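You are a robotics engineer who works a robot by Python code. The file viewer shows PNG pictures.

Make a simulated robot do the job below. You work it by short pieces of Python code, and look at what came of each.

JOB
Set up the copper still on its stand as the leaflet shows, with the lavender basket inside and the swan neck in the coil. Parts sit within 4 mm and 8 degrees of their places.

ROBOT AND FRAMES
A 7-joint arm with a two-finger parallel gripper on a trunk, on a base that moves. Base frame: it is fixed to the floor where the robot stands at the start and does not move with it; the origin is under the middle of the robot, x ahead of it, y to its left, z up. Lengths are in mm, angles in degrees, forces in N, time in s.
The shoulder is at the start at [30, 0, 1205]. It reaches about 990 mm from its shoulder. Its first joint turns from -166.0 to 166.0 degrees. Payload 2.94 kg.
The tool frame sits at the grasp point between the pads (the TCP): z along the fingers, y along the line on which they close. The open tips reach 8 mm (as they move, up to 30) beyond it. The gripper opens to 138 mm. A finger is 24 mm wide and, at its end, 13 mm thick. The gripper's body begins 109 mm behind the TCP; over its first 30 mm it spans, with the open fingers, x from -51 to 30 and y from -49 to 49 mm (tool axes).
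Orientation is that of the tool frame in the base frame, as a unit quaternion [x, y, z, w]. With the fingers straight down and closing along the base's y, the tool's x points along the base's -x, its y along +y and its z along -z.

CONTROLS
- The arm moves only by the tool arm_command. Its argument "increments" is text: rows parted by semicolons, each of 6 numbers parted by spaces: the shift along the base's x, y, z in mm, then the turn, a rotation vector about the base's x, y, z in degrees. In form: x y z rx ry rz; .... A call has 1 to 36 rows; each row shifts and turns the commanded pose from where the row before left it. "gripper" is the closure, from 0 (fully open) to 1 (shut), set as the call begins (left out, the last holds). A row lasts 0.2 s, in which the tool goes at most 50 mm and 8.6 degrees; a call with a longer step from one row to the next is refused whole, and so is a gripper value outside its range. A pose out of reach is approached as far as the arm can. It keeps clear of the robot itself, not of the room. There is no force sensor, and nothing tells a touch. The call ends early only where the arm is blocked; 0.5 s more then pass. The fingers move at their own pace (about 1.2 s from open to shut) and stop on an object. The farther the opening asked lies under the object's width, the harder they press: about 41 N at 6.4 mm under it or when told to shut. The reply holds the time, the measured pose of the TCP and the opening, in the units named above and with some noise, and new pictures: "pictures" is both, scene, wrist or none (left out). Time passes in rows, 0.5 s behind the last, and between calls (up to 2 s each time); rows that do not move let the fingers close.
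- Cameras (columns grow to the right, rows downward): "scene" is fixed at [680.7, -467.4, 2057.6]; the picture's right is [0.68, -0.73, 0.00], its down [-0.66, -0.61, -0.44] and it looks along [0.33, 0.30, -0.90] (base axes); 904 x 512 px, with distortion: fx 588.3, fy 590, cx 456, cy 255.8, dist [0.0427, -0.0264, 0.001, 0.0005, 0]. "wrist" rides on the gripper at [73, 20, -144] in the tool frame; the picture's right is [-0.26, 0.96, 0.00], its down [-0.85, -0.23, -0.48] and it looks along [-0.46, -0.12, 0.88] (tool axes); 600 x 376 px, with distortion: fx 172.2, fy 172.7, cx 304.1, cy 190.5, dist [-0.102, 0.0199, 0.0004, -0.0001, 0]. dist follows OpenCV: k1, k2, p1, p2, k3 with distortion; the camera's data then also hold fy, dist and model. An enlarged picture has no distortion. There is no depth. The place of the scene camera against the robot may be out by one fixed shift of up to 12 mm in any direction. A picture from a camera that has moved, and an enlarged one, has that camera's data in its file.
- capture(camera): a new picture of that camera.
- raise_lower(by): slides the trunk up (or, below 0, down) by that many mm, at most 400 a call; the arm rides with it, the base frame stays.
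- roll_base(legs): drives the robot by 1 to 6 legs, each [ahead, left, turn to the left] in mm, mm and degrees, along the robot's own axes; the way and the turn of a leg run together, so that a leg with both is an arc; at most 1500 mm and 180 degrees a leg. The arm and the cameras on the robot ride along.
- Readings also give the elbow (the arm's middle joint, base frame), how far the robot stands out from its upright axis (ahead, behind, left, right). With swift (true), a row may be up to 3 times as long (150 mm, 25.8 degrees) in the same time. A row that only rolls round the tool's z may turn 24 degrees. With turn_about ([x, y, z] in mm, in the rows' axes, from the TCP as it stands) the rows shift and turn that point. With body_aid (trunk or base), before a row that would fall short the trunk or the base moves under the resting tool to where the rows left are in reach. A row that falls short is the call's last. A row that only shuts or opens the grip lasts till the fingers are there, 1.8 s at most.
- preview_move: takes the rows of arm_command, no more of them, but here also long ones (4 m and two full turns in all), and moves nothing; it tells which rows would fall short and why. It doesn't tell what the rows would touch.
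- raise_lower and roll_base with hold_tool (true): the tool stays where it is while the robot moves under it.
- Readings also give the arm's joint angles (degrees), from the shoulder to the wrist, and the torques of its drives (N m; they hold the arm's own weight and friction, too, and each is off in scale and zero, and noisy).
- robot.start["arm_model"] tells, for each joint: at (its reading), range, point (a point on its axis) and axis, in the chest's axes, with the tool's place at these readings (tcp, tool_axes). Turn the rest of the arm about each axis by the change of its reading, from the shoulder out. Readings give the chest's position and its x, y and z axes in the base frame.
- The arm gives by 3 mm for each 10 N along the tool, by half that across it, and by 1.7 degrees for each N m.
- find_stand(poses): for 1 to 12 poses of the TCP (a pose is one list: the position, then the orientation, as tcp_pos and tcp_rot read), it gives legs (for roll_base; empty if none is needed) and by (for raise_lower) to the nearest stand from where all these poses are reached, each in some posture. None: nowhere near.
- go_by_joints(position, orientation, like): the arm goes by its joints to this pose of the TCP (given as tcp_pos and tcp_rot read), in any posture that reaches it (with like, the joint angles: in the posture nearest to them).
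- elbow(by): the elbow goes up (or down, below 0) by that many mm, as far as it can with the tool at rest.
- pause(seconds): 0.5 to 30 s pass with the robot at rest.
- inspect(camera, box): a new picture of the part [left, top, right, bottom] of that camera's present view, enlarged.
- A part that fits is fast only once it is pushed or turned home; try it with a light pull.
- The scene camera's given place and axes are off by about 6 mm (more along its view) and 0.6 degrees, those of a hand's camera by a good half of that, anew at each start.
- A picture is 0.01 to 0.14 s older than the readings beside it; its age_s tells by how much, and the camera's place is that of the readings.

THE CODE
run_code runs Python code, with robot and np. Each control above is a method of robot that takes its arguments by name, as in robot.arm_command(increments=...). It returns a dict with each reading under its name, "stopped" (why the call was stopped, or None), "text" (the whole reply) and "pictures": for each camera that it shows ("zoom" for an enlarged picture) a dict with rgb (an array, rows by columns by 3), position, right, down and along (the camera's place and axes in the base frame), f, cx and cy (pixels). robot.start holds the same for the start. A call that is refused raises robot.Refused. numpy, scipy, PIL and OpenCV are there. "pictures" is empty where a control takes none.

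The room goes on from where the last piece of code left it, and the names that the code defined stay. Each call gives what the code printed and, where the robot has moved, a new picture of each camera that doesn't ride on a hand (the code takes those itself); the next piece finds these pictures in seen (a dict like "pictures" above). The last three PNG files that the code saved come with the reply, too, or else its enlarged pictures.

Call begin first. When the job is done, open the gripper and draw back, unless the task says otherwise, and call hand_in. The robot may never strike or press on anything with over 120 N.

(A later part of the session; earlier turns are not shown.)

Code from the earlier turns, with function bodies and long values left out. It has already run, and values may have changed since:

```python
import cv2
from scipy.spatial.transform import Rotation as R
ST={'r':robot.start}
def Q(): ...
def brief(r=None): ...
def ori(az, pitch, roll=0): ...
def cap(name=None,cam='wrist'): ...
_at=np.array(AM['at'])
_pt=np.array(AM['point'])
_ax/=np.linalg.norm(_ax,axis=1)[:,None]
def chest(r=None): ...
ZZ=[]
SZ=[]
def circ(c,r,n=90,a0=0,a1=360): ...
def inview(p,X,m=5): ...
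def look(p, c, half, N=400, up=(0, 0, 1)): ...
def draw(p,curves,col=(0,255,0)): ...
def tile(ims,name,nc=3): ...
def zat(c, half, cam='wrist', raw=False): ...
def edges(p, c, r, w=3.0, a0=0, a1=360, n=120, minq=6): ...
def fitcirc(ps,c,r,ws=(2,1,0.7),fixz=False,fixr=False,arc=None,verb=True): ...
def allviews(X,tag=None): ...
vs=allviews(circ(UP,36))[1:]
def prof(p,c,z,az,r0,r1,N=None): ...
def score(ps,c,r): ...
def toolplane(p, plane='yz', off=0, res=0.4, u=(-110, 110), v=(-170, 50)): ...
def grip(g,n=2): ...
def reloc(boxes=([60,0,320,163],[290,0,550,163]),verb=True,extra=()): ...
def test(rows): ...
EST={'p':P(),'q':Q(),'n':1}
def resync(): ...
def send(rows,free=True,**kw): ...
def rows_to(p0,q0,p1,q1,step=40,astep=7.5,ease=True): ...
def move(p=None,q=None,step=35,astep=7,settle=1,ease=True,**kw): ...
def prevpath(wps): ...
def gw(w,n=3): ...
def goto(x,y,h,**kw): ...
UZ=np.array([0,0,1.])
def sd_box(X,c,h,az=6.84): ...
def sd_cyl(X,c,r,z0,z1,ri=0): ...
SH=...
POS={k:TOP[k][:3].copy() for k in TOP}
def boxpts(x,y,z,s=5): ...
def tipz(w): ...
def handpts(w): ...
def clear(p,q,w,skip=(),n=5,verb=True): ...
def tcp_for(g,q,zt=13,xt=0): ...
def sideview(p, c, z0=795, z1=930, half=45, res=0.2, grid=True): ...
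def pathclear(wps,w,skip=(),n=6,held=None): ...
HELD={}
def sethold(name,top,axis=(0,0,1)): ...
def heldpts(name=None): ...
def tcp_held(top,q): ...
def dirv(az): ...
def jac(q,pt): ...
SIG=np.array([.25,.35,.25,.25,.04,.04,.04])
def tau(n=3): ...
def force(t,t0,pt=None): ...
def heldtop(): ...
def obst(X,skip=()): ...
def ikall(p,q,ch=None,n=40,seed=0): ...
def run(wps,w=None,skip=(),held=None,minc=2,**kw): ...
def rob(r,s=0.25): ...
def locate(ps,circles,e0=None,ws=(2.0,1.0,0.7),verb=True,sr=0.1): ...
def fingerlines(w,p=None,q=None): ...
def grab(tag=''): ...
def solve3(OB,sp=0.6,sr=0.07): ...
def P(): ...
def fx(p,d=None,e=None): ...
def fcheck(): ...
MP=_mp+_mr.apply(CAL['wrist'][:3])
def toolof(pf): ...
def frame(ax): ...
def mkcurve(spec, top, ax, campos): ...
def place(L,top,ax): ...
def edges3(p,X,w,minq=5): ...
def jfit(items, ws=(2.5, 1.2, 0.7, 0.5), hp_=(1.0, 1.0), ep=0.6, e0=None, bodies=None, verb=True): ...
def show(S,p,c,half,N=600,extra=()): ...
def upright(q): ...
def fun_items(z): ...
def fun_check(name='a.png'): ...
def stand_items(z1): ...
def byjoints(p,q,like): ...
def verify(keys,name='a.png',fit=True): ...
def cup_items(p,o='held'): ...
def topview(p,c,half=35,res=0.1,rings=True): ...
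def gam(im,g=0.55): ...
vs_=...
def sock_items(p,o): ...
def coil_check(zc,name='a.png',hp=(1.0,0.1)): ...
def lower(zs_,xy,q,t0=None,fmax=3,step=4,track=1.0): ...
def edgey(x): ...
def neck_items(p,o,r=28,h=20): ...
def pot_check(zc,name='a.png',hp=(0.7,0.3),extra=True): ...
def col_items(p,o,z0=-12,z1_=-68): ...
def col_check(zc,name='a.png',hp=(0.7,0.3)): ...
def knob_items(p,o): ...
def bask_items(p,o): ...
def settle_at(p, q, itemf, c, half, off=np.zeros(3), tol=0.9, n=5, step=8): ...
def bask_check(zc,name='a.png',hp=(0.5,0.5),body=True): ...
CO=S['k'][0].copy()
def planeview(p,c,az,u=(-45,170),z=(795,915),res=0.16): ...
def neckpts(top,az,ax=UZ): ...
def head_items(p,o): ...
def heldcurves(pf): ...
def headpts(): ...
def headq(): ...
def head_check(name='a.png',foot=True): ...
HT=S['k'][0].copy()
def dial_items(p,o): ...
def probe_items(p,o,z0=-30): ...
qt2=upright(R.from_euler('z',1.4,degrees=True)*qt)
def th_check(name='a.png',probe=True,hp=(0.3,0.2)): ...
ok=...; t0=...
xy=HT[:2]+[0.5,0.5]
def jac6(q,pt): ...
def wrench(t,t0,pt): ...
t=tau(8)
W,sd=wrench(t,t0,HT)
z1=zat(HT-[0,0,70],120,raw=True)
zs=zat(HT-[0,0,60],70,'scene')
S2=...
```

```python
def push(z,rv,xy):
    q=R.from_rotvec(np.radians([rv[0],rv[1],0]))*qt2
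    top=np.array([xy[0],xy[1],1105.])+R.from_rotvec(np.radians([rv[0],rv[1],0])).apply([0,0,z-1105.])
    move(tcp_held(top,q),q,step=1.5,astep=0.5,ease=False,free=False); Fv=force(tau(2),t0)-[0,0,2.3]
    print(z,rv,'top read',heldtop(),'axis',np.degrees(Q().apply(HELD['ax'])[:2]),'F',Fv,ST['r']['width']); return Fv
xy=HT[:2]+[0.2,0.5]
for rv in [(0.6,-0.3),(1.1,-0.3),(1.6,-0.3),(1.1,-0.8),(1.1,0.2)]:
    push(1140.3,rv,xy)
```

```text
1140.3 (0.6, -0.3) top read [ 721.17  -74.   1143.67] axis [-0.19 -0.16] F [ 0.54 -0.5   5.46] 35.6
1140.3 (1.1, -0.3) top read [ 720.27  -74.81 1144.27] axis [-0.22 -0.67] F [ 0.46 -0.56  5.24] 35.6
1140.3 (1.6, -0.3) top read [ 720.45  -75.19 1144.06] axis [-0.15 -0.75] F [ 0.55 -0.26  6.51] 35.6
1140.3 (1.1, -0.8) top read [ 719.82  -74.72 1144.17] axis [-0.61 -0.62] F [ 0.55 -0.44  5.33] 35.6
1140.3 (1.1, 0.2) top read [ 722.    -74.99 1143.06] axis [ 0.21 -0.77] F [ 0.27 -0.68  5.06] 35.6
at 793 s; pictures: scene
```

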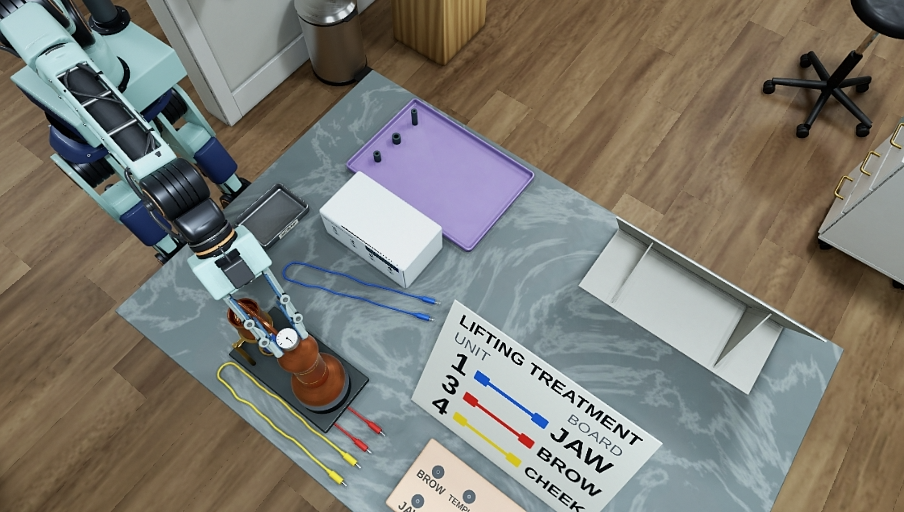

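```python
for z in np.arange(1138.3,1118,-2.0):
    Fv=push(z,(0.9,-0.1),xy)
    if Fv[2]>14: break
def th_check2(name='a.png'):
    z1=zat(HT-[0,0,10],55,raw=True); zs=zat(HT-[0,0,10],50,'scene')
    S2=jfit([(z1,'h',('s',9,-5,9,-10,1)),(z1,'h',('s',9,-5,9,-10,-1)),(z1,'h',('s',36,-50,36,-54,1)),(z1,'h',('s',36,-50,36,-54,-1)),(zs,'h',('s',36,-50,36,-54,1)),(zs,'h',('s',36,-50,36,-54,-1)),(zs,'held',('c',16.7,0,None))]+dial_items(z1,'held'),bodies={'h':(HT,UZ,0.4,0.3)},hp_=(0.3,0.5),ws=(1.5,.8,.5))
    tile([show(S2,z1,HT-[0,0,10],48,650,[circ(HT,9)]),show(S2,zs,HT-[0,0,10],45,650)],name,2); return S2
S2=th_check2()
```

```text
1138.3 (0.9, -0.1) top read [ 720.84  -75.84 1142.91] axis [-0.03 -0.5 ] F [0.07 0.04 6.61] 35.6
1136.3 (0.9, -0.1) top read [ 720.23  -74.37 1140.64] axis [-0.05 -0.32] F [ 0.66 -0.33  6.88] 35.6
1134.3 (0.9, -0.1) top read [ 720.87  -74.28 1138.84] axis [-0.2  -0.31] F [ 0.67 -0.37  6.48] 35.6
1132.3 (0.9, -0.1) top read [ 720.68  -74.24 1136.71] axis [-0.18 -0.49] F [0.52 0.36 6.93] 35.6
1130.3 (0.9, -0.1) top read [ 720.11  -75.47 1135.04] axis [-0.1  -0.32] F [ 0.74 -0.02  6.75] 35.6
1128.3 (0.9, -0.1) top read [ 721.75  -74.56 1134.33] axis [-0.13 -0.39] F [ 0.54 -0.45  6.63] 35.6
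1126.3 (0.9, -0.1) top read [ 720.47  -75.88 1131.14] axis [-0.2  -0.31] F [0.31 0.   6.77] 35.6
1124.3 (0.9, -0.1) top read [ 720.45  -75.79 1130.96] axis [-0.12 -0.24] F [0.27 0.63 9.59] 35.6
1122.3 (0.9, -0.1) top read [ 720.51  -75.69 1130.96] axis [ 0.03 -0.25] F [ 0.1   2.08 12.3 ] 35.6
1120.3 (0.9, -0.1) top read [ 720.48  -75.63 1131.01] axis [0.09 0.01] F [ 0.15  2.54 13.6 ] 35.6
1118.3 (0.9, -0.1) top read [ 720.51  -75.55 1130.93] axis [0.05 0.11] F [ 0.11  3.76 17.5 ] 35.6
fit e [-0.07 -0.17 -0.14  0.01 -0.01 -0.  ] res [(4, 0.29), (6, -0.1), (5, 0.54), (6, -0.06), (6, 0.1), (6, 0.01), (67, 0.01), (65, 0.11), (7, -0.03), (1, -0.46), (23, 0.02)]
   held [ 720.41  -75.12 1131.84] tilt deg [0.03 0.77]
   h [ 720.68  -74.16 1114.32] tilt deg [0.2 0. ]
   in hand [-1.79 -0.03 15.23] [-0.63 -0.   -0.78] | tool [ 721.7   -64.1  1142.43] EST [ 722.53  -63.01 1129.11]
at 806 s; pictures: scene, a.png
```

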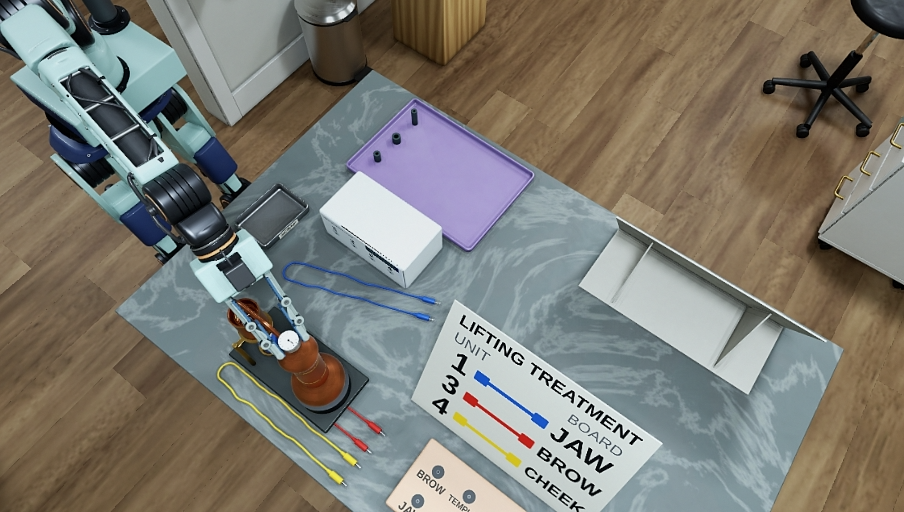

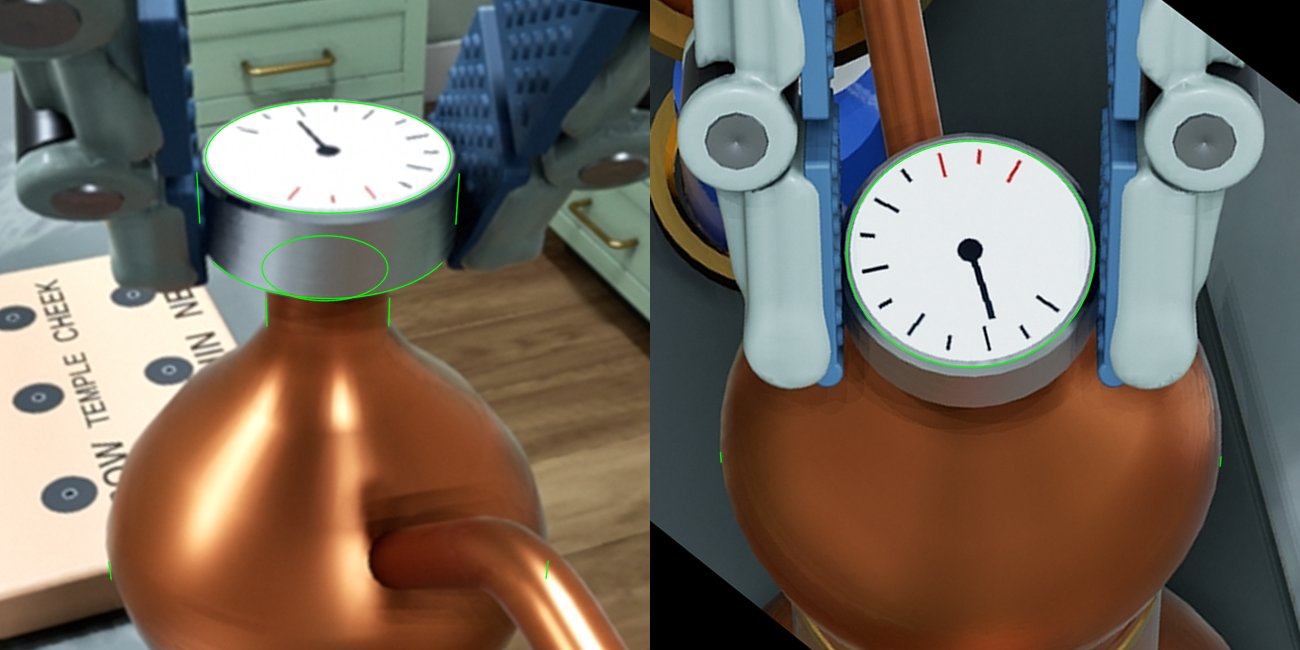

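```python
for z in (1122.5,1126,1129): push(z,(0.5,-0.1),xy)
gw(40,3); gw(50,3); HELD.clear(); POS['therm']=np.array([720.6,-74.6,1131.3]); SH['therm']=[(18,0,-12),(5,-12,-17)]
move(EST['p']+[0,0,35],EST['q'],step=8)
run([(EST['p']+[10,60,30],EST['q'])],50,step=15)
# level view from the side
qv=ori(-115,22,180); cam_=np.array([800,130,1116.]); pv=cam_-qv.apply(MP); print(pv); clear(pv,qv,50)
```

```text
1122.5 (0.5, -0.1) top read [ 720.46  -75.53 1130.91] axis [0.04 0.01] F [ 0.47  1.91 10.41] 35.6
1126 (0.5, -0.1) top read [ 720.46  -75.6  1130.98] axis [ 0.03 -0.14] F [0.13 0.18 6.62] 35.6
1129 (0.5, -0.1) top read [ 720.49  -75.68 1130.96] axis [-0.02 -0.24] F [-0.13 -0.65  3.24] 35.6
path [(19.8, 'fing', 'therm'), (39.1, 'fing', 'head'), (53.8, 'fing', 'neck'), (105.8, 'fing', 'basket')]
t 816.3 stop None tcp [732.8, -3.3, 1206.2] rot [0.703, 0.627, -0.252, 0.223] w 50.4 
  q [23.9, 31.2, 15.3, 78.3, -15.0, 32.7, 10.0] base [813.2, 749.9, -82.9] chest z 1204.2 elbow [761.1, 508.5, 1495.2] 
  tau [0.75, -19.97, 1.29, -10.84, -0.1, -0.89, -0.13]
[ 711.87   -8.88 1126.36]
[(5.6, 'fing', 'therm'), (11.2, 'fing', 'neck'), (12.1, 'fing', 'head'), (63.6, 'fing', 'basket'), (64.8, 'body', 'neck')]
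at 816 s; pictures: scene
```

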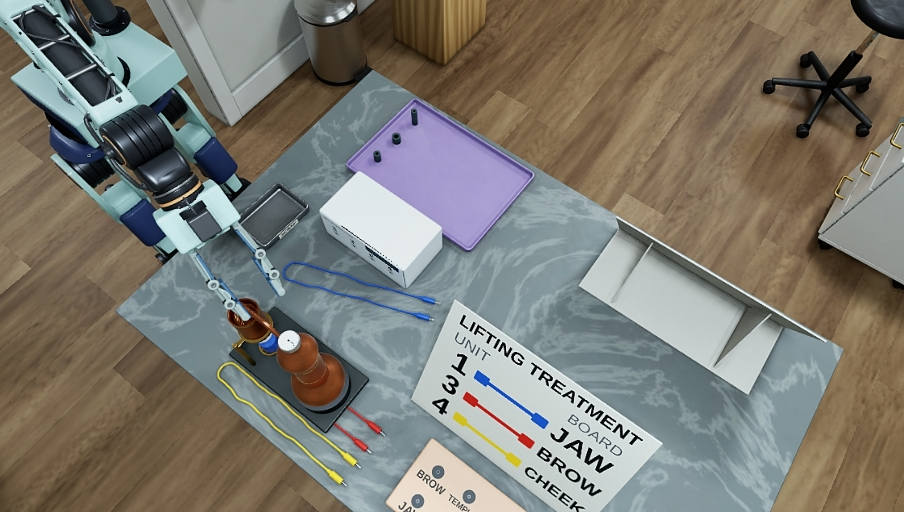

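```python
print(P(),Q(),MP)
```

```text
[ 732.77   -3.63 1205.15] Rotation.from_matrix(array([[ 0.09,  0.99, -0.07],
                            [ 0.77, -0.11, -0.63],
                            [-0.63, -0.  , -0.77]])) [  70.7    21.18 -147.35]
at 816 s; pictures: none, as the robot has not moved
```

```python
q=ori(-115,22,180)
cam=np.array([835,165,1120.])
pv=cam-q.apply(MP);print(pv)
clear(pv,q,50)
mid=np.array([790,70,1215.])
try:
    run([(mid,ori(-105,40,180)),(pv,q)],50,minc=15)
    p=cap('side.png')
    z1=zat([721.1,-74.1,1115],35); z2=zat([712,0,1070],130)
    from PIL import Image
    Image.fromarray(sideview(z1,HT,1080,1150,35,0.1)).save('sv1.png')
    Image.fromarray(np.asarray(z2['rgb'])).save('sv2.png')
except Exception as e:
    print('ERR',e)
```

```text
[ 746.87   26.12 1130.36]
[(-2.6, 'fing', 'neck'), (49.9, 'fing', 'head'), (52.4, 'fing', 'therm'), (86.9, 'fing', 'coil'), (94.3, 'fing', 'column')]
path [(-2.6, 'fing', 'neck'), (49.9, 'fing', 'head'), (52.4, 'fing', 'therm'), (86.9, 'fing', 'coil'), (148.2, 'fing', 'basket')]
ERR too near
at 816 s; pictures: scene
```

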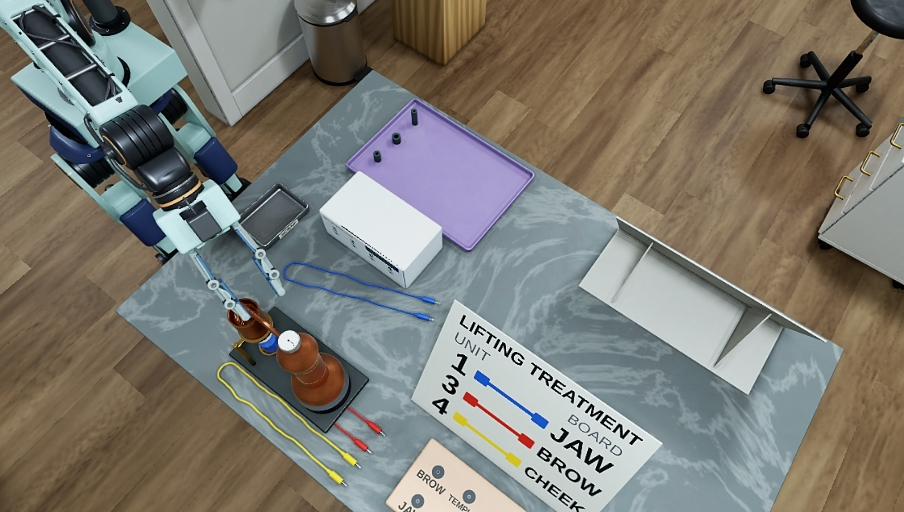

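```python
brief()
for cam,az,pi in [([900,170,1120.],-115,22),([920,150,1120.],-120,22),([940,120,1120.],-125,22),([930,100,1120.],-130,22),([880,200,1120.],-110,22),([950,60,1120.],-135,22)]:
    q=ori(az,pi,180);pv=np.array(cam)-q.apply(MP)
    print(cam,pv.round(1),np.linalg.norm(np.array(cam)-HT).round(0));clear(pv,q,50,n=3)
    print(prevpath([(np.array([820,70,1215.]),ori(-105,40,180)),(pv,q)])[:200])
```

```text
t 816.3 stop None tcp [732.8, -3.3, 1206.2] rot [0.703, 0.627, -0.252, 0.223] w 50.4 
  q [23.9, 31.2, 15.3, 78.3, -15.0, 32.7, 10.0] base [813.2, 749.9, -82.9] chest z 1204.2 elbow [761.1, 508.5, 1495.2] 
  tau [0.75, -19.97, 1.29, -10.84, -0.1, -0.89, -0.13]
[900, 170, 1120.0] [ 811.9   31.1 1130.4] 303.0
[(52.4, 'fing', 'neck'), (78.9, 'fing', 'head'), (84.1, 'fing', 'therm')]
every row is in reach
[920, 150, 1120.0] [ 820.1   19.3 1130.4] 300.0
[(58.5, 'fing', 'neck'), (75.8, 'fing', 'head'), (80.8, 'fing', 'therm')]
every row is in reach
[940, 120, 1120.0] [ 829.1   -1.5 1130.4] 293.0
[(64.7, 'fing', 'neck'), (67.8, 'fing', 'head'), (72.3, 'fing', 'therm')]
every row is in reach
[930, 100, 1120.0] [ 808.9  -11.3 1130.4] 272.0
[(44.8, 'fing', 'neck'), (52.2, 'fing', 'head'), (55.0, 'fing', 'therm')]
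every row is in reach
[880, 200, 1120.0] [ 804.3   54.  1130.4] 317.0
[(48.6, 'fing', 'neck'), (92.9, 'fing', 'head'), (94.4, 'fing', 'coil')]
every row is in reach
[950, 60, 1120.0] [ 819.7  -40.4 1130.4] 265.0
[(43.3, 'fing', 'head'), (44.5, 'fing', 'therm'), (57.0, 'fing', 'neck')]
every row is in reach
at 816 s; pictures: scene
```

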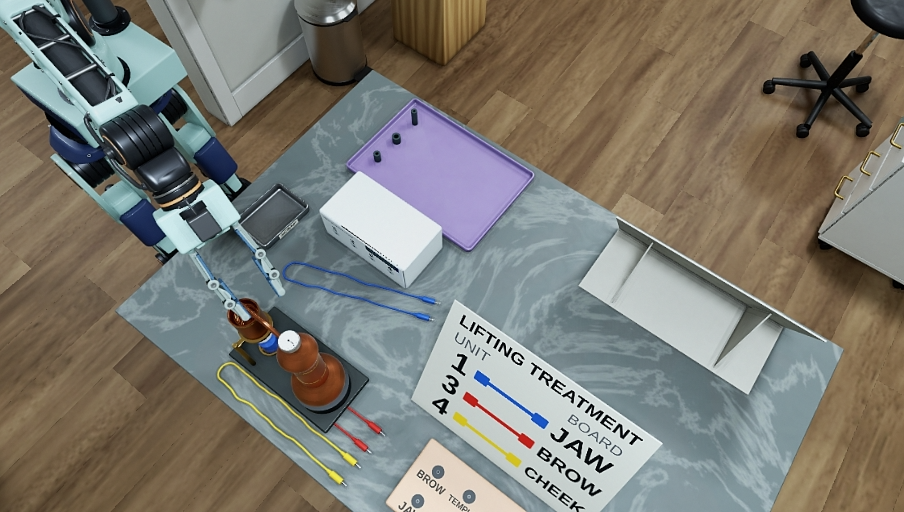

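```python
q=ori(-125,22,180)
cam=np.array([940,120,1120.])
pv=cam-q.apply(MP)
run([(np.array([820,50,1215.]),ori(-108,40,180)),(pv,q)],50,minc=25)
p=cap('side.png')
z1=zat([721.1,-74.1,1115],35); z2=zat([712,0,1070],130)
from PIL import Image
Image.fromarray(sideview(z1,HT,1080,1150,35,0.1)).save('sv1.png')
Image.fromarray(np.asarray(z2['rgb'])).save('sv2.png')
```

```text
path [(62.1, 'fing', 'neck'), (67.8, 'fing', 'head'), (70.6, 'fing', 'therm'), (106.3, 'fing', 'column'), (143.4, 'fing', 'coil'), (146.7, 'fing', 'basket')]
t 820.4 stop None tcp [829.4, -2.7, 1131.6] rot [0.737, 0.382, -0.495, 0.257] w 49.8 
  q [-44.6, 54.3, -52.5, 93.1, -67.0, 18.9, 124.6] base [813.2, 749.9, -82.9] chest z 1204.5 elbow [1039.9, 508.8, 1397.0] 
  tau [0.96, -19.63, -5.05, -7.45, -0.32, 0.82, -0.14]
at 820 s; pictures: scene, side.png, sv1.png, sv2.png
```

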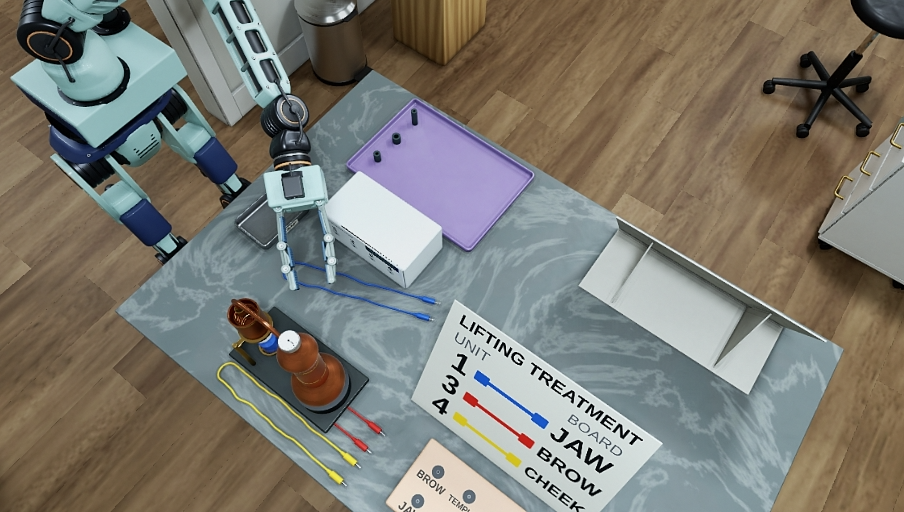

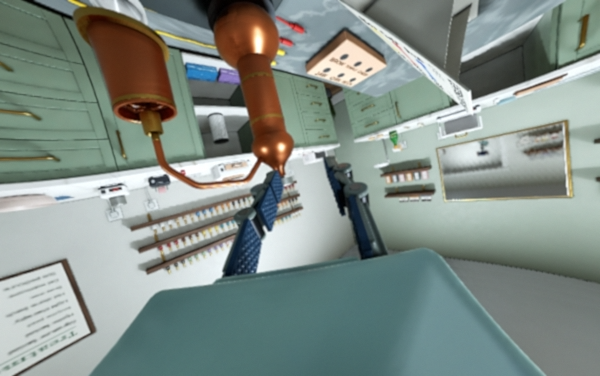

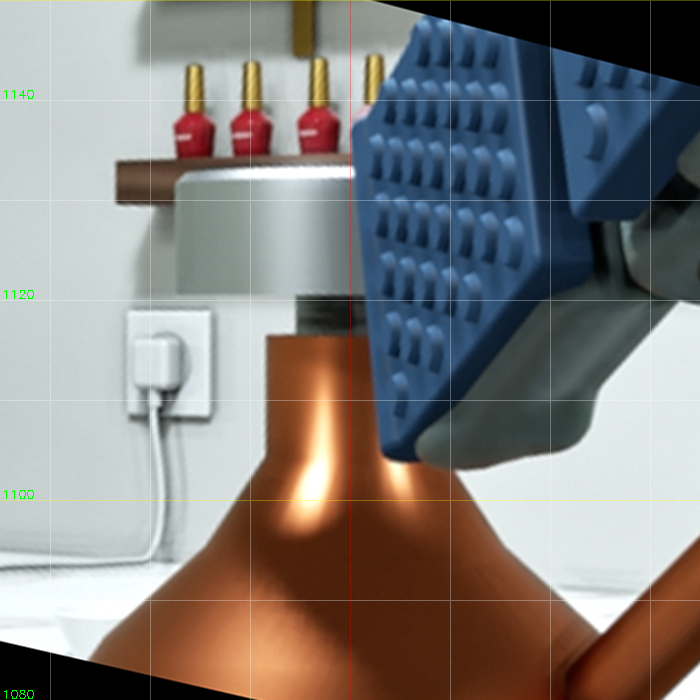

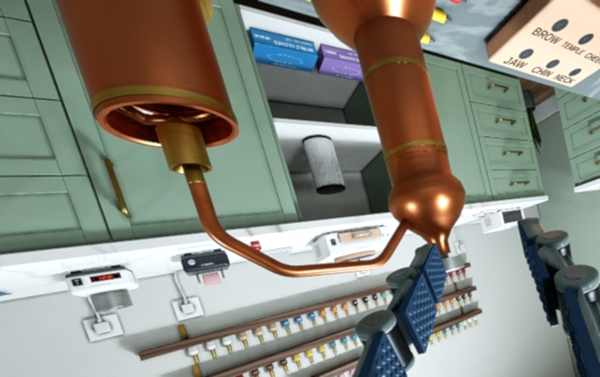

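```python
o=clear(P(),Q(),138)
if o[0][0]>20:
    gw(138,8)
z1=zat([721.1,-74.1,1115],35)
z2=zat([721.5,-74.5,1040],50)
z3=zat([703.5,80.7,1035],50)
a=sideview(z1,HT,1080,1150,35,0.15)
b=sideview(z2,HT,990,1090,50,0.2)
c=sideview(z3,np.array([703.45,80.7]),985,1085,50,0.2)
Image.fromarray(a).save('sv1.png');Image.fromarray(b).save('sv2.png');Image.fromarray(c).save('sv3.png')
```

```text
[(50.2, 'fing', 'neck'), (91.1, 'fing', 'head'), (94.3, 'fing', 'therm'), (102.4, 'fing', 'coil'), (113.2, 'fing', 'cup')]
at 823 s; pictures: scene, sv1.png, sv2.png, sv3.png
```

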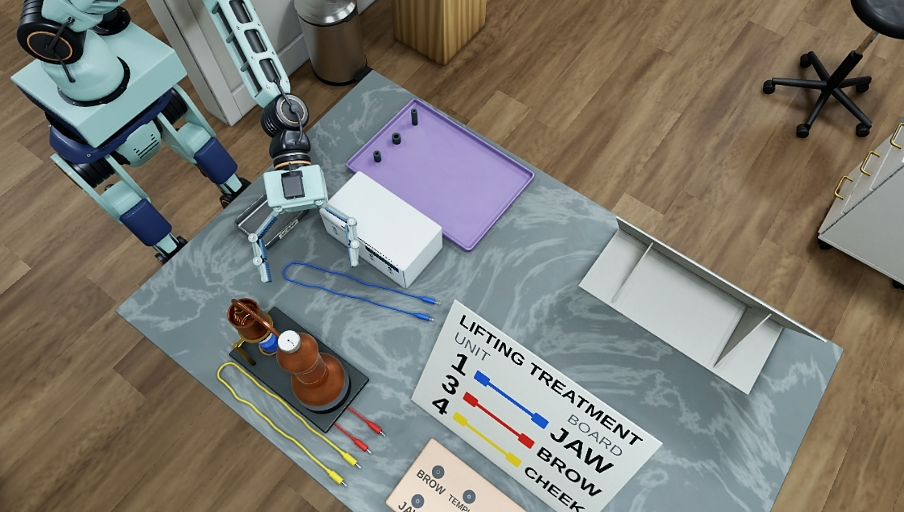

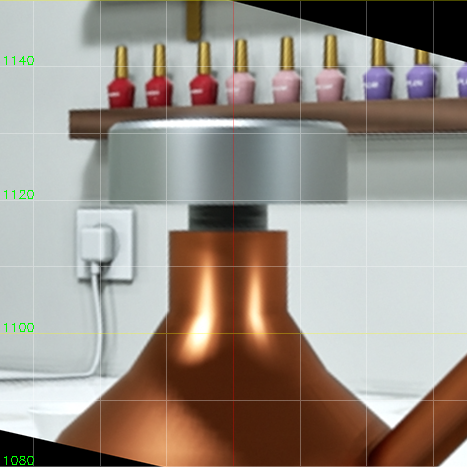

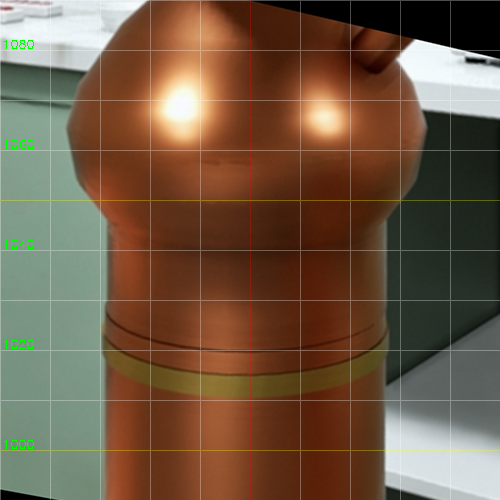

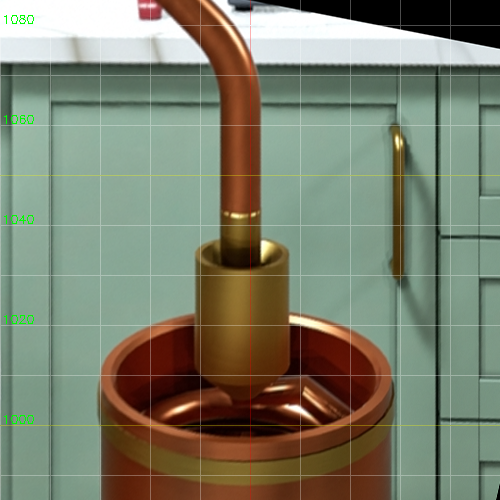

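```python
import os, glob
print(os.getcwd())
fs=sorted(glob.glob('*.png'),key=os.path.getmtime)
print([(f) for f in fs])
pics={k:v for k,v in globals().items() if isinstance(v,dict) and 'rgb' in v}
print([(k,np.round(v['position']).tolist(),round(float(v['f']))) for k,v in pics.items()])
lists={k:len(v) for k,v in globals().items() if isinstance(v,(list,tuple)) and len(v) and isinstance(v[0],dict) and 'rgb' in v[0]}
print(lists)
```

```text
/workdir/runs/start0
['c.png', 'b.png', 'a.png', 'side.png', 'sv1.png', 'sv2.png', 'sv3.png']
[('S0', [681.0, -467.0, 2058.0], 588), ('W0', [374.0, -8.0, 1287.0], 172), ('W1', [400.0, -7.0, 1374.0], 172), ('W2', [276.0, 288.0, 1400.0], 172), ('W3', [-17.0, 363.0, 1400.0], 172), ('W4', [377.0, -236.0, 1426.0], 172), ('W5', [135.0, -397.0, 1425.0], 172), ('p', [937.0, 118.0, 1119.0], 172), ('W6', [528.0, 469.0, 1377.0], 172), ('W7', [1365.0, 500.0, 1377.0], 172), ('W8', [1725.0, 193.0, 1353.0], 172), ('Z1', [1725.0, 193.0, 1353.0], 478), ('Z2', [1725.0, 193.0, 1353.0], 570), ('W9', [1742.0, 150.0, 1184.0], 172), ('Z3', [1742.0, 150.0, 1184.0], 405), ('S_nom', [681.0, -467.0, 2058.0], 1783), ('ZS_stand', [676.0, -472.0, 2060.0], 3530), ('ZS_hob', [676.0, -472.0, 2060.0], 3899), ('zw', [742.0, 452.0, 1106.0], 656), ('Sf', [676.0, -472.0, 2060.0], 588), ('zb', [1308.0, 100.0, 996.0], 321), ('lb', [676.0, -472.0, 2060.0], 5039), ('l2', [1206.0, 352.0, 1211.0], 585), ('zp', [846.0, 412.0, 1124.0], 752), ('l3', [742.0, 452.0, 1106.0], 1488), ('l4', [676.0, -472.0, 2060.0], 4662), ('zs', [676.0, -472.0, 2060.0], 3748), ('zw_', [894.0, 240.0, 924.0], 587), ('zw1', [1387.0, 342.0, 898.0], 626), ('zr', [1271.0, 434.0, 970.0], 847), ('zf', [819.0, 49.0, 1243.0], 172), ('z1', [939.0, 117.0, 1121.0], 1532), ('cw', [1402.0, 115.0, 1001.0], 356), ('la',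 [1402.0, 115.0, 1001.0], 825), ('zh', [1401.0, 117.0, 998.0], 793), ('za', [1307.0, 99.0, 995.0], 321), ('zc', [1308.0, 100.0, 1001.0], 321), ('zd', [1308.0, 100.0, 1001.0], 321), ('zk', [676.0, -472.0, 2060.0], 6203), ('zt_', [676.0, -472.0, 2060.0], 9397), ('z2', [939.0, 117.0, 1121.0], 984), ('z3', [939.0, 117.0, 1121.0], 598)]
{'ZZ': 10, 'SZ': 6, 'vs': 6, 'vs2': 9, 'vs3': 6, 'vs_': 7}
at 823 s; pictures: none, as the robot has not moved
```

```python
def sheet(ps,name,nc=4,W=400):
    ims=[]
    for i,(k,p_) in enumerate(ps):
        im=np.asarray(p_['rgb']);h,w=im.shape[:2];s=W/max(h,w)
        im=cv2.resize(im,(int(w*s),int(h*s)),interpolation=cv2.INTER_AREA)
        c=np.zeros((W,W,3),np.uint8);c[:im.shape[0],:im.shape[1]]=im
        cv2.putText(c,k,(3,15),0,0.6,(255,0,0),2);ims.append(c)
    while len(ims)%nc: ims.append(np.zeros((W,W,3),np.uint8))
    Image.fromarray(np.vstack([np.hstack(ims[i:i+nc]) for i in range(0,len(ims),nc)])).save(name)
sheet([(k,pics[k]) for k in ['Z1','Z2','Z3','zb','l2','zw1','zr','cw','la','zh','za','zt_']],'s1.png')
sheet([('ZZ%d'%i,v) for i,v in enumerate(ZZ)]+[('SZ%d'%i,v) for i,v in enumerate(SZ)],'s2.png')
sheet([('vs%d'%i,v) for i,v in enumerate(vs)]+[('vs_%d'%i,v) for i,v in enumerate(vs_)],'s3.png')
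```

```text
at 823 s; pictures: s1.png, s2.png, s3.png
```

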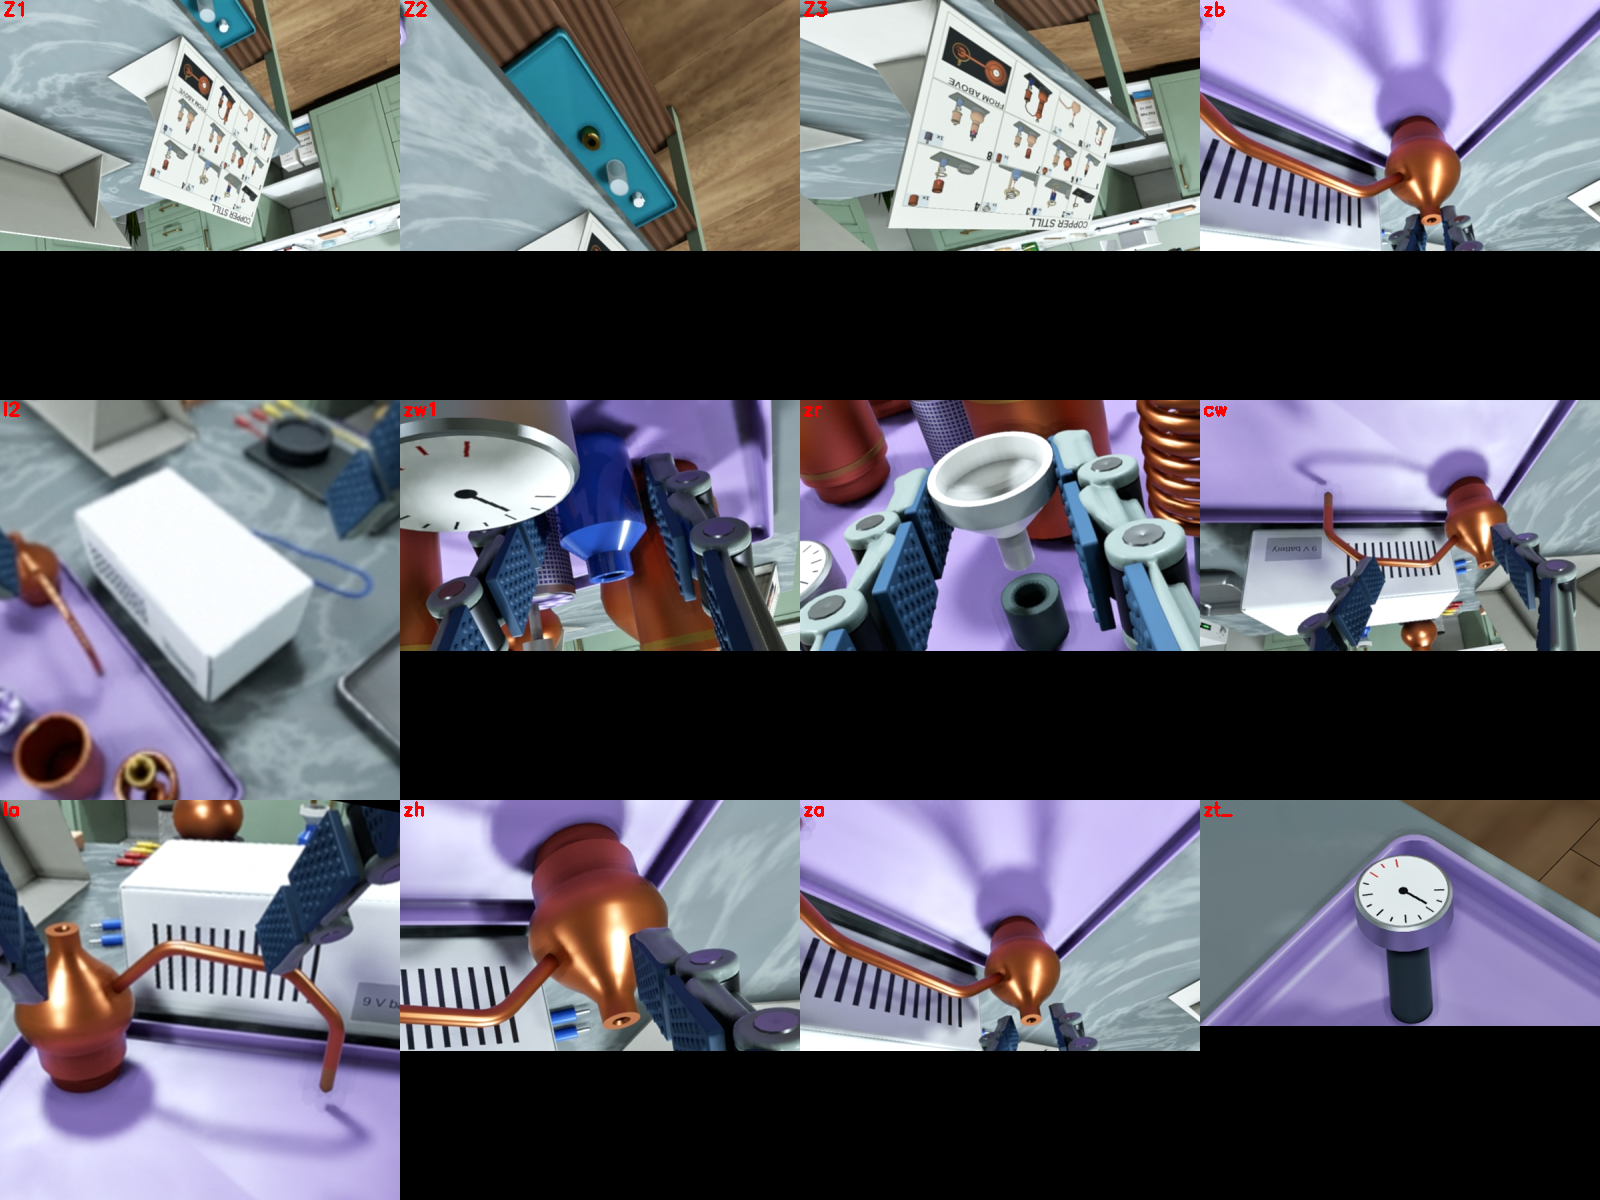

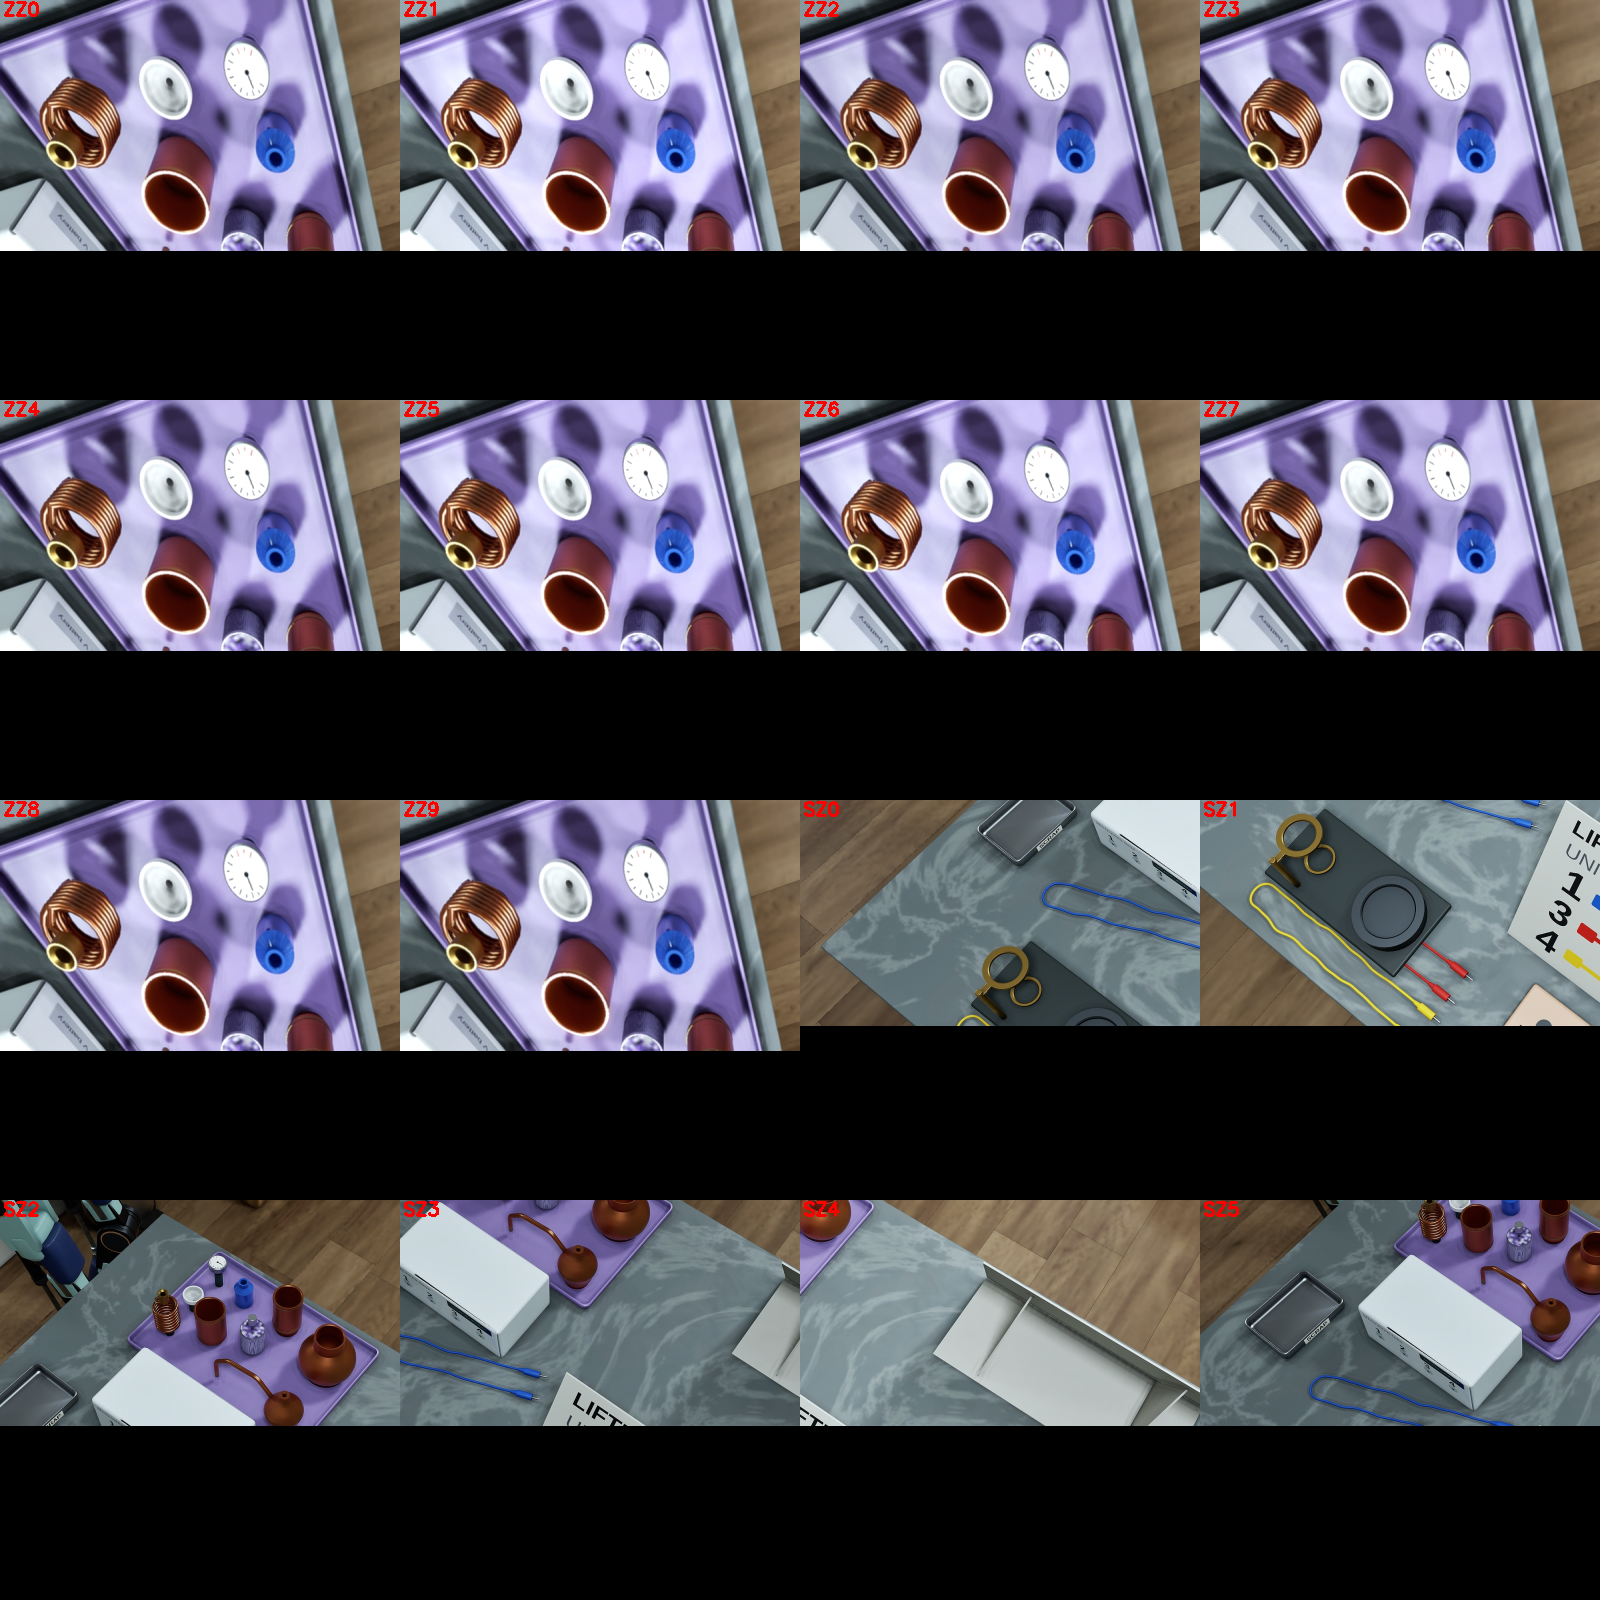

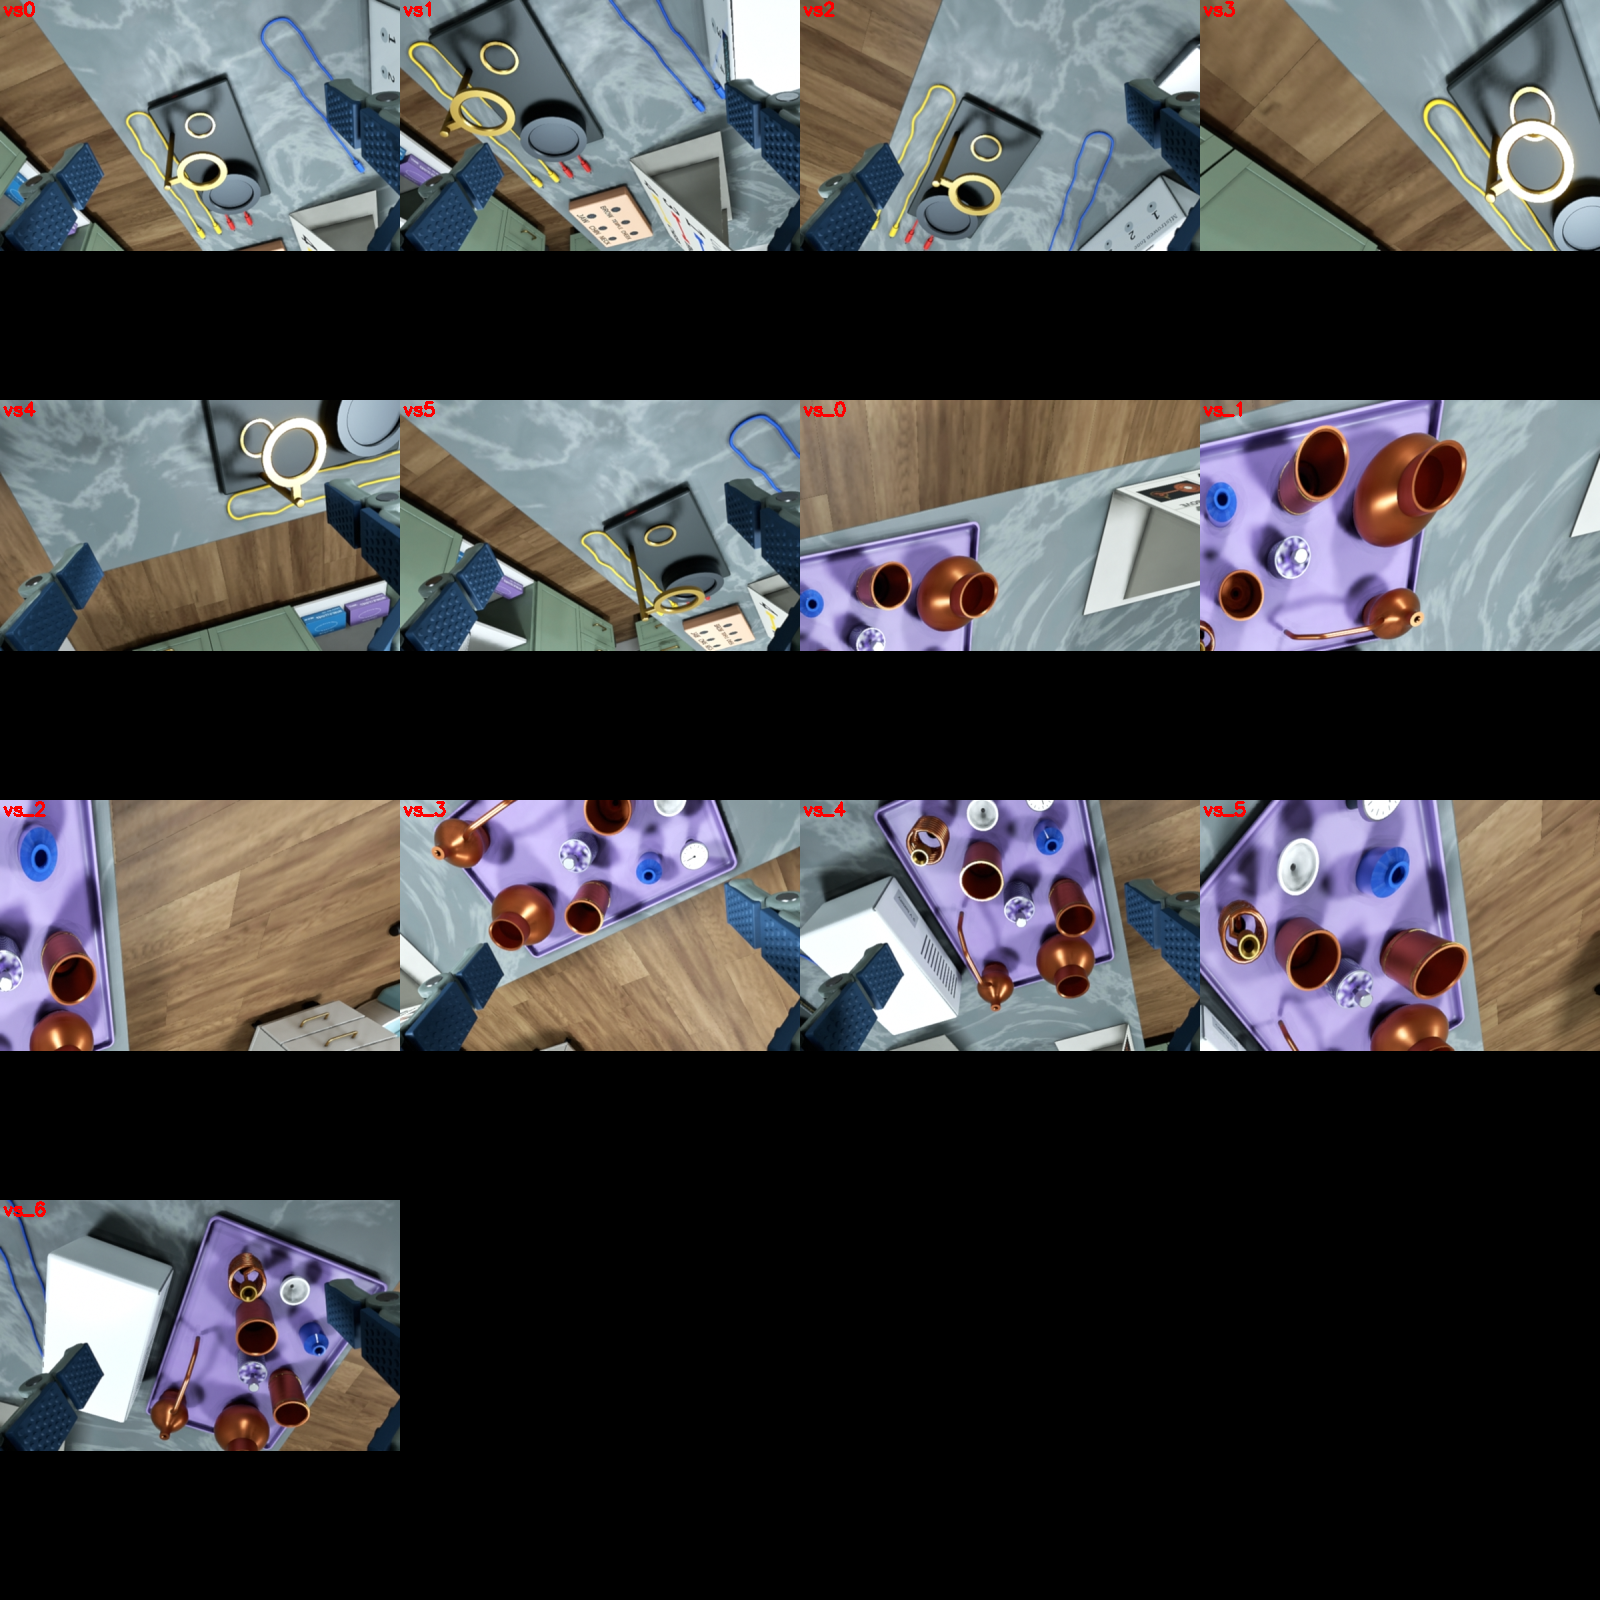

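```python
run([(np.array([880,120,1200.]),ori(-120,40,180)),(np.array([900,220,1200.]),ori(-118,45,180))],138,minc=30)
robot.pause(seconds=2)
zz=zat([712,0,965],200)
Image.fromarray(look(zz,[712,0,965],200,N=800)['rgb']).save('f1.png')
zs=zat([712,0,1000],170,cam='scene')
Image.fromarray(np.asarray(zs['rgb'])).save('f2.png')
zt=zat([715,0,1100],110,cam='scene')
Image.fromarray(np.asarray(zt['rgb'])).save('f3.png')
```

```text
path [(64.6, 'fing', 'neck'), (111.3, 'fing', 'coil'), (116.4, 'fing', 'head'), (117.0, 'fing', 'therm'), (136.7, 'fing', 'cup'), (280.1, 'fing', 'box')]
t 826.3 stop None tcp [899.7, 220.4, 1201.8] rot [0.791, 0.478, -0.327, 0.198] w 138.1 
  q [-53.1, 5.0, -33.9, 119.8, -54.8, 41.1, 93.0] base [813.1, 749.9, -82.9] chest z 1204.5 elbow [861.9, 672.3, 1562.4] 
  tau [0.8, -8.79, -0.19, -9.74, -0.63, 0.06, -0.1]
at 828 s; pictures: scene, f1.png, f2.png, f3.png
```

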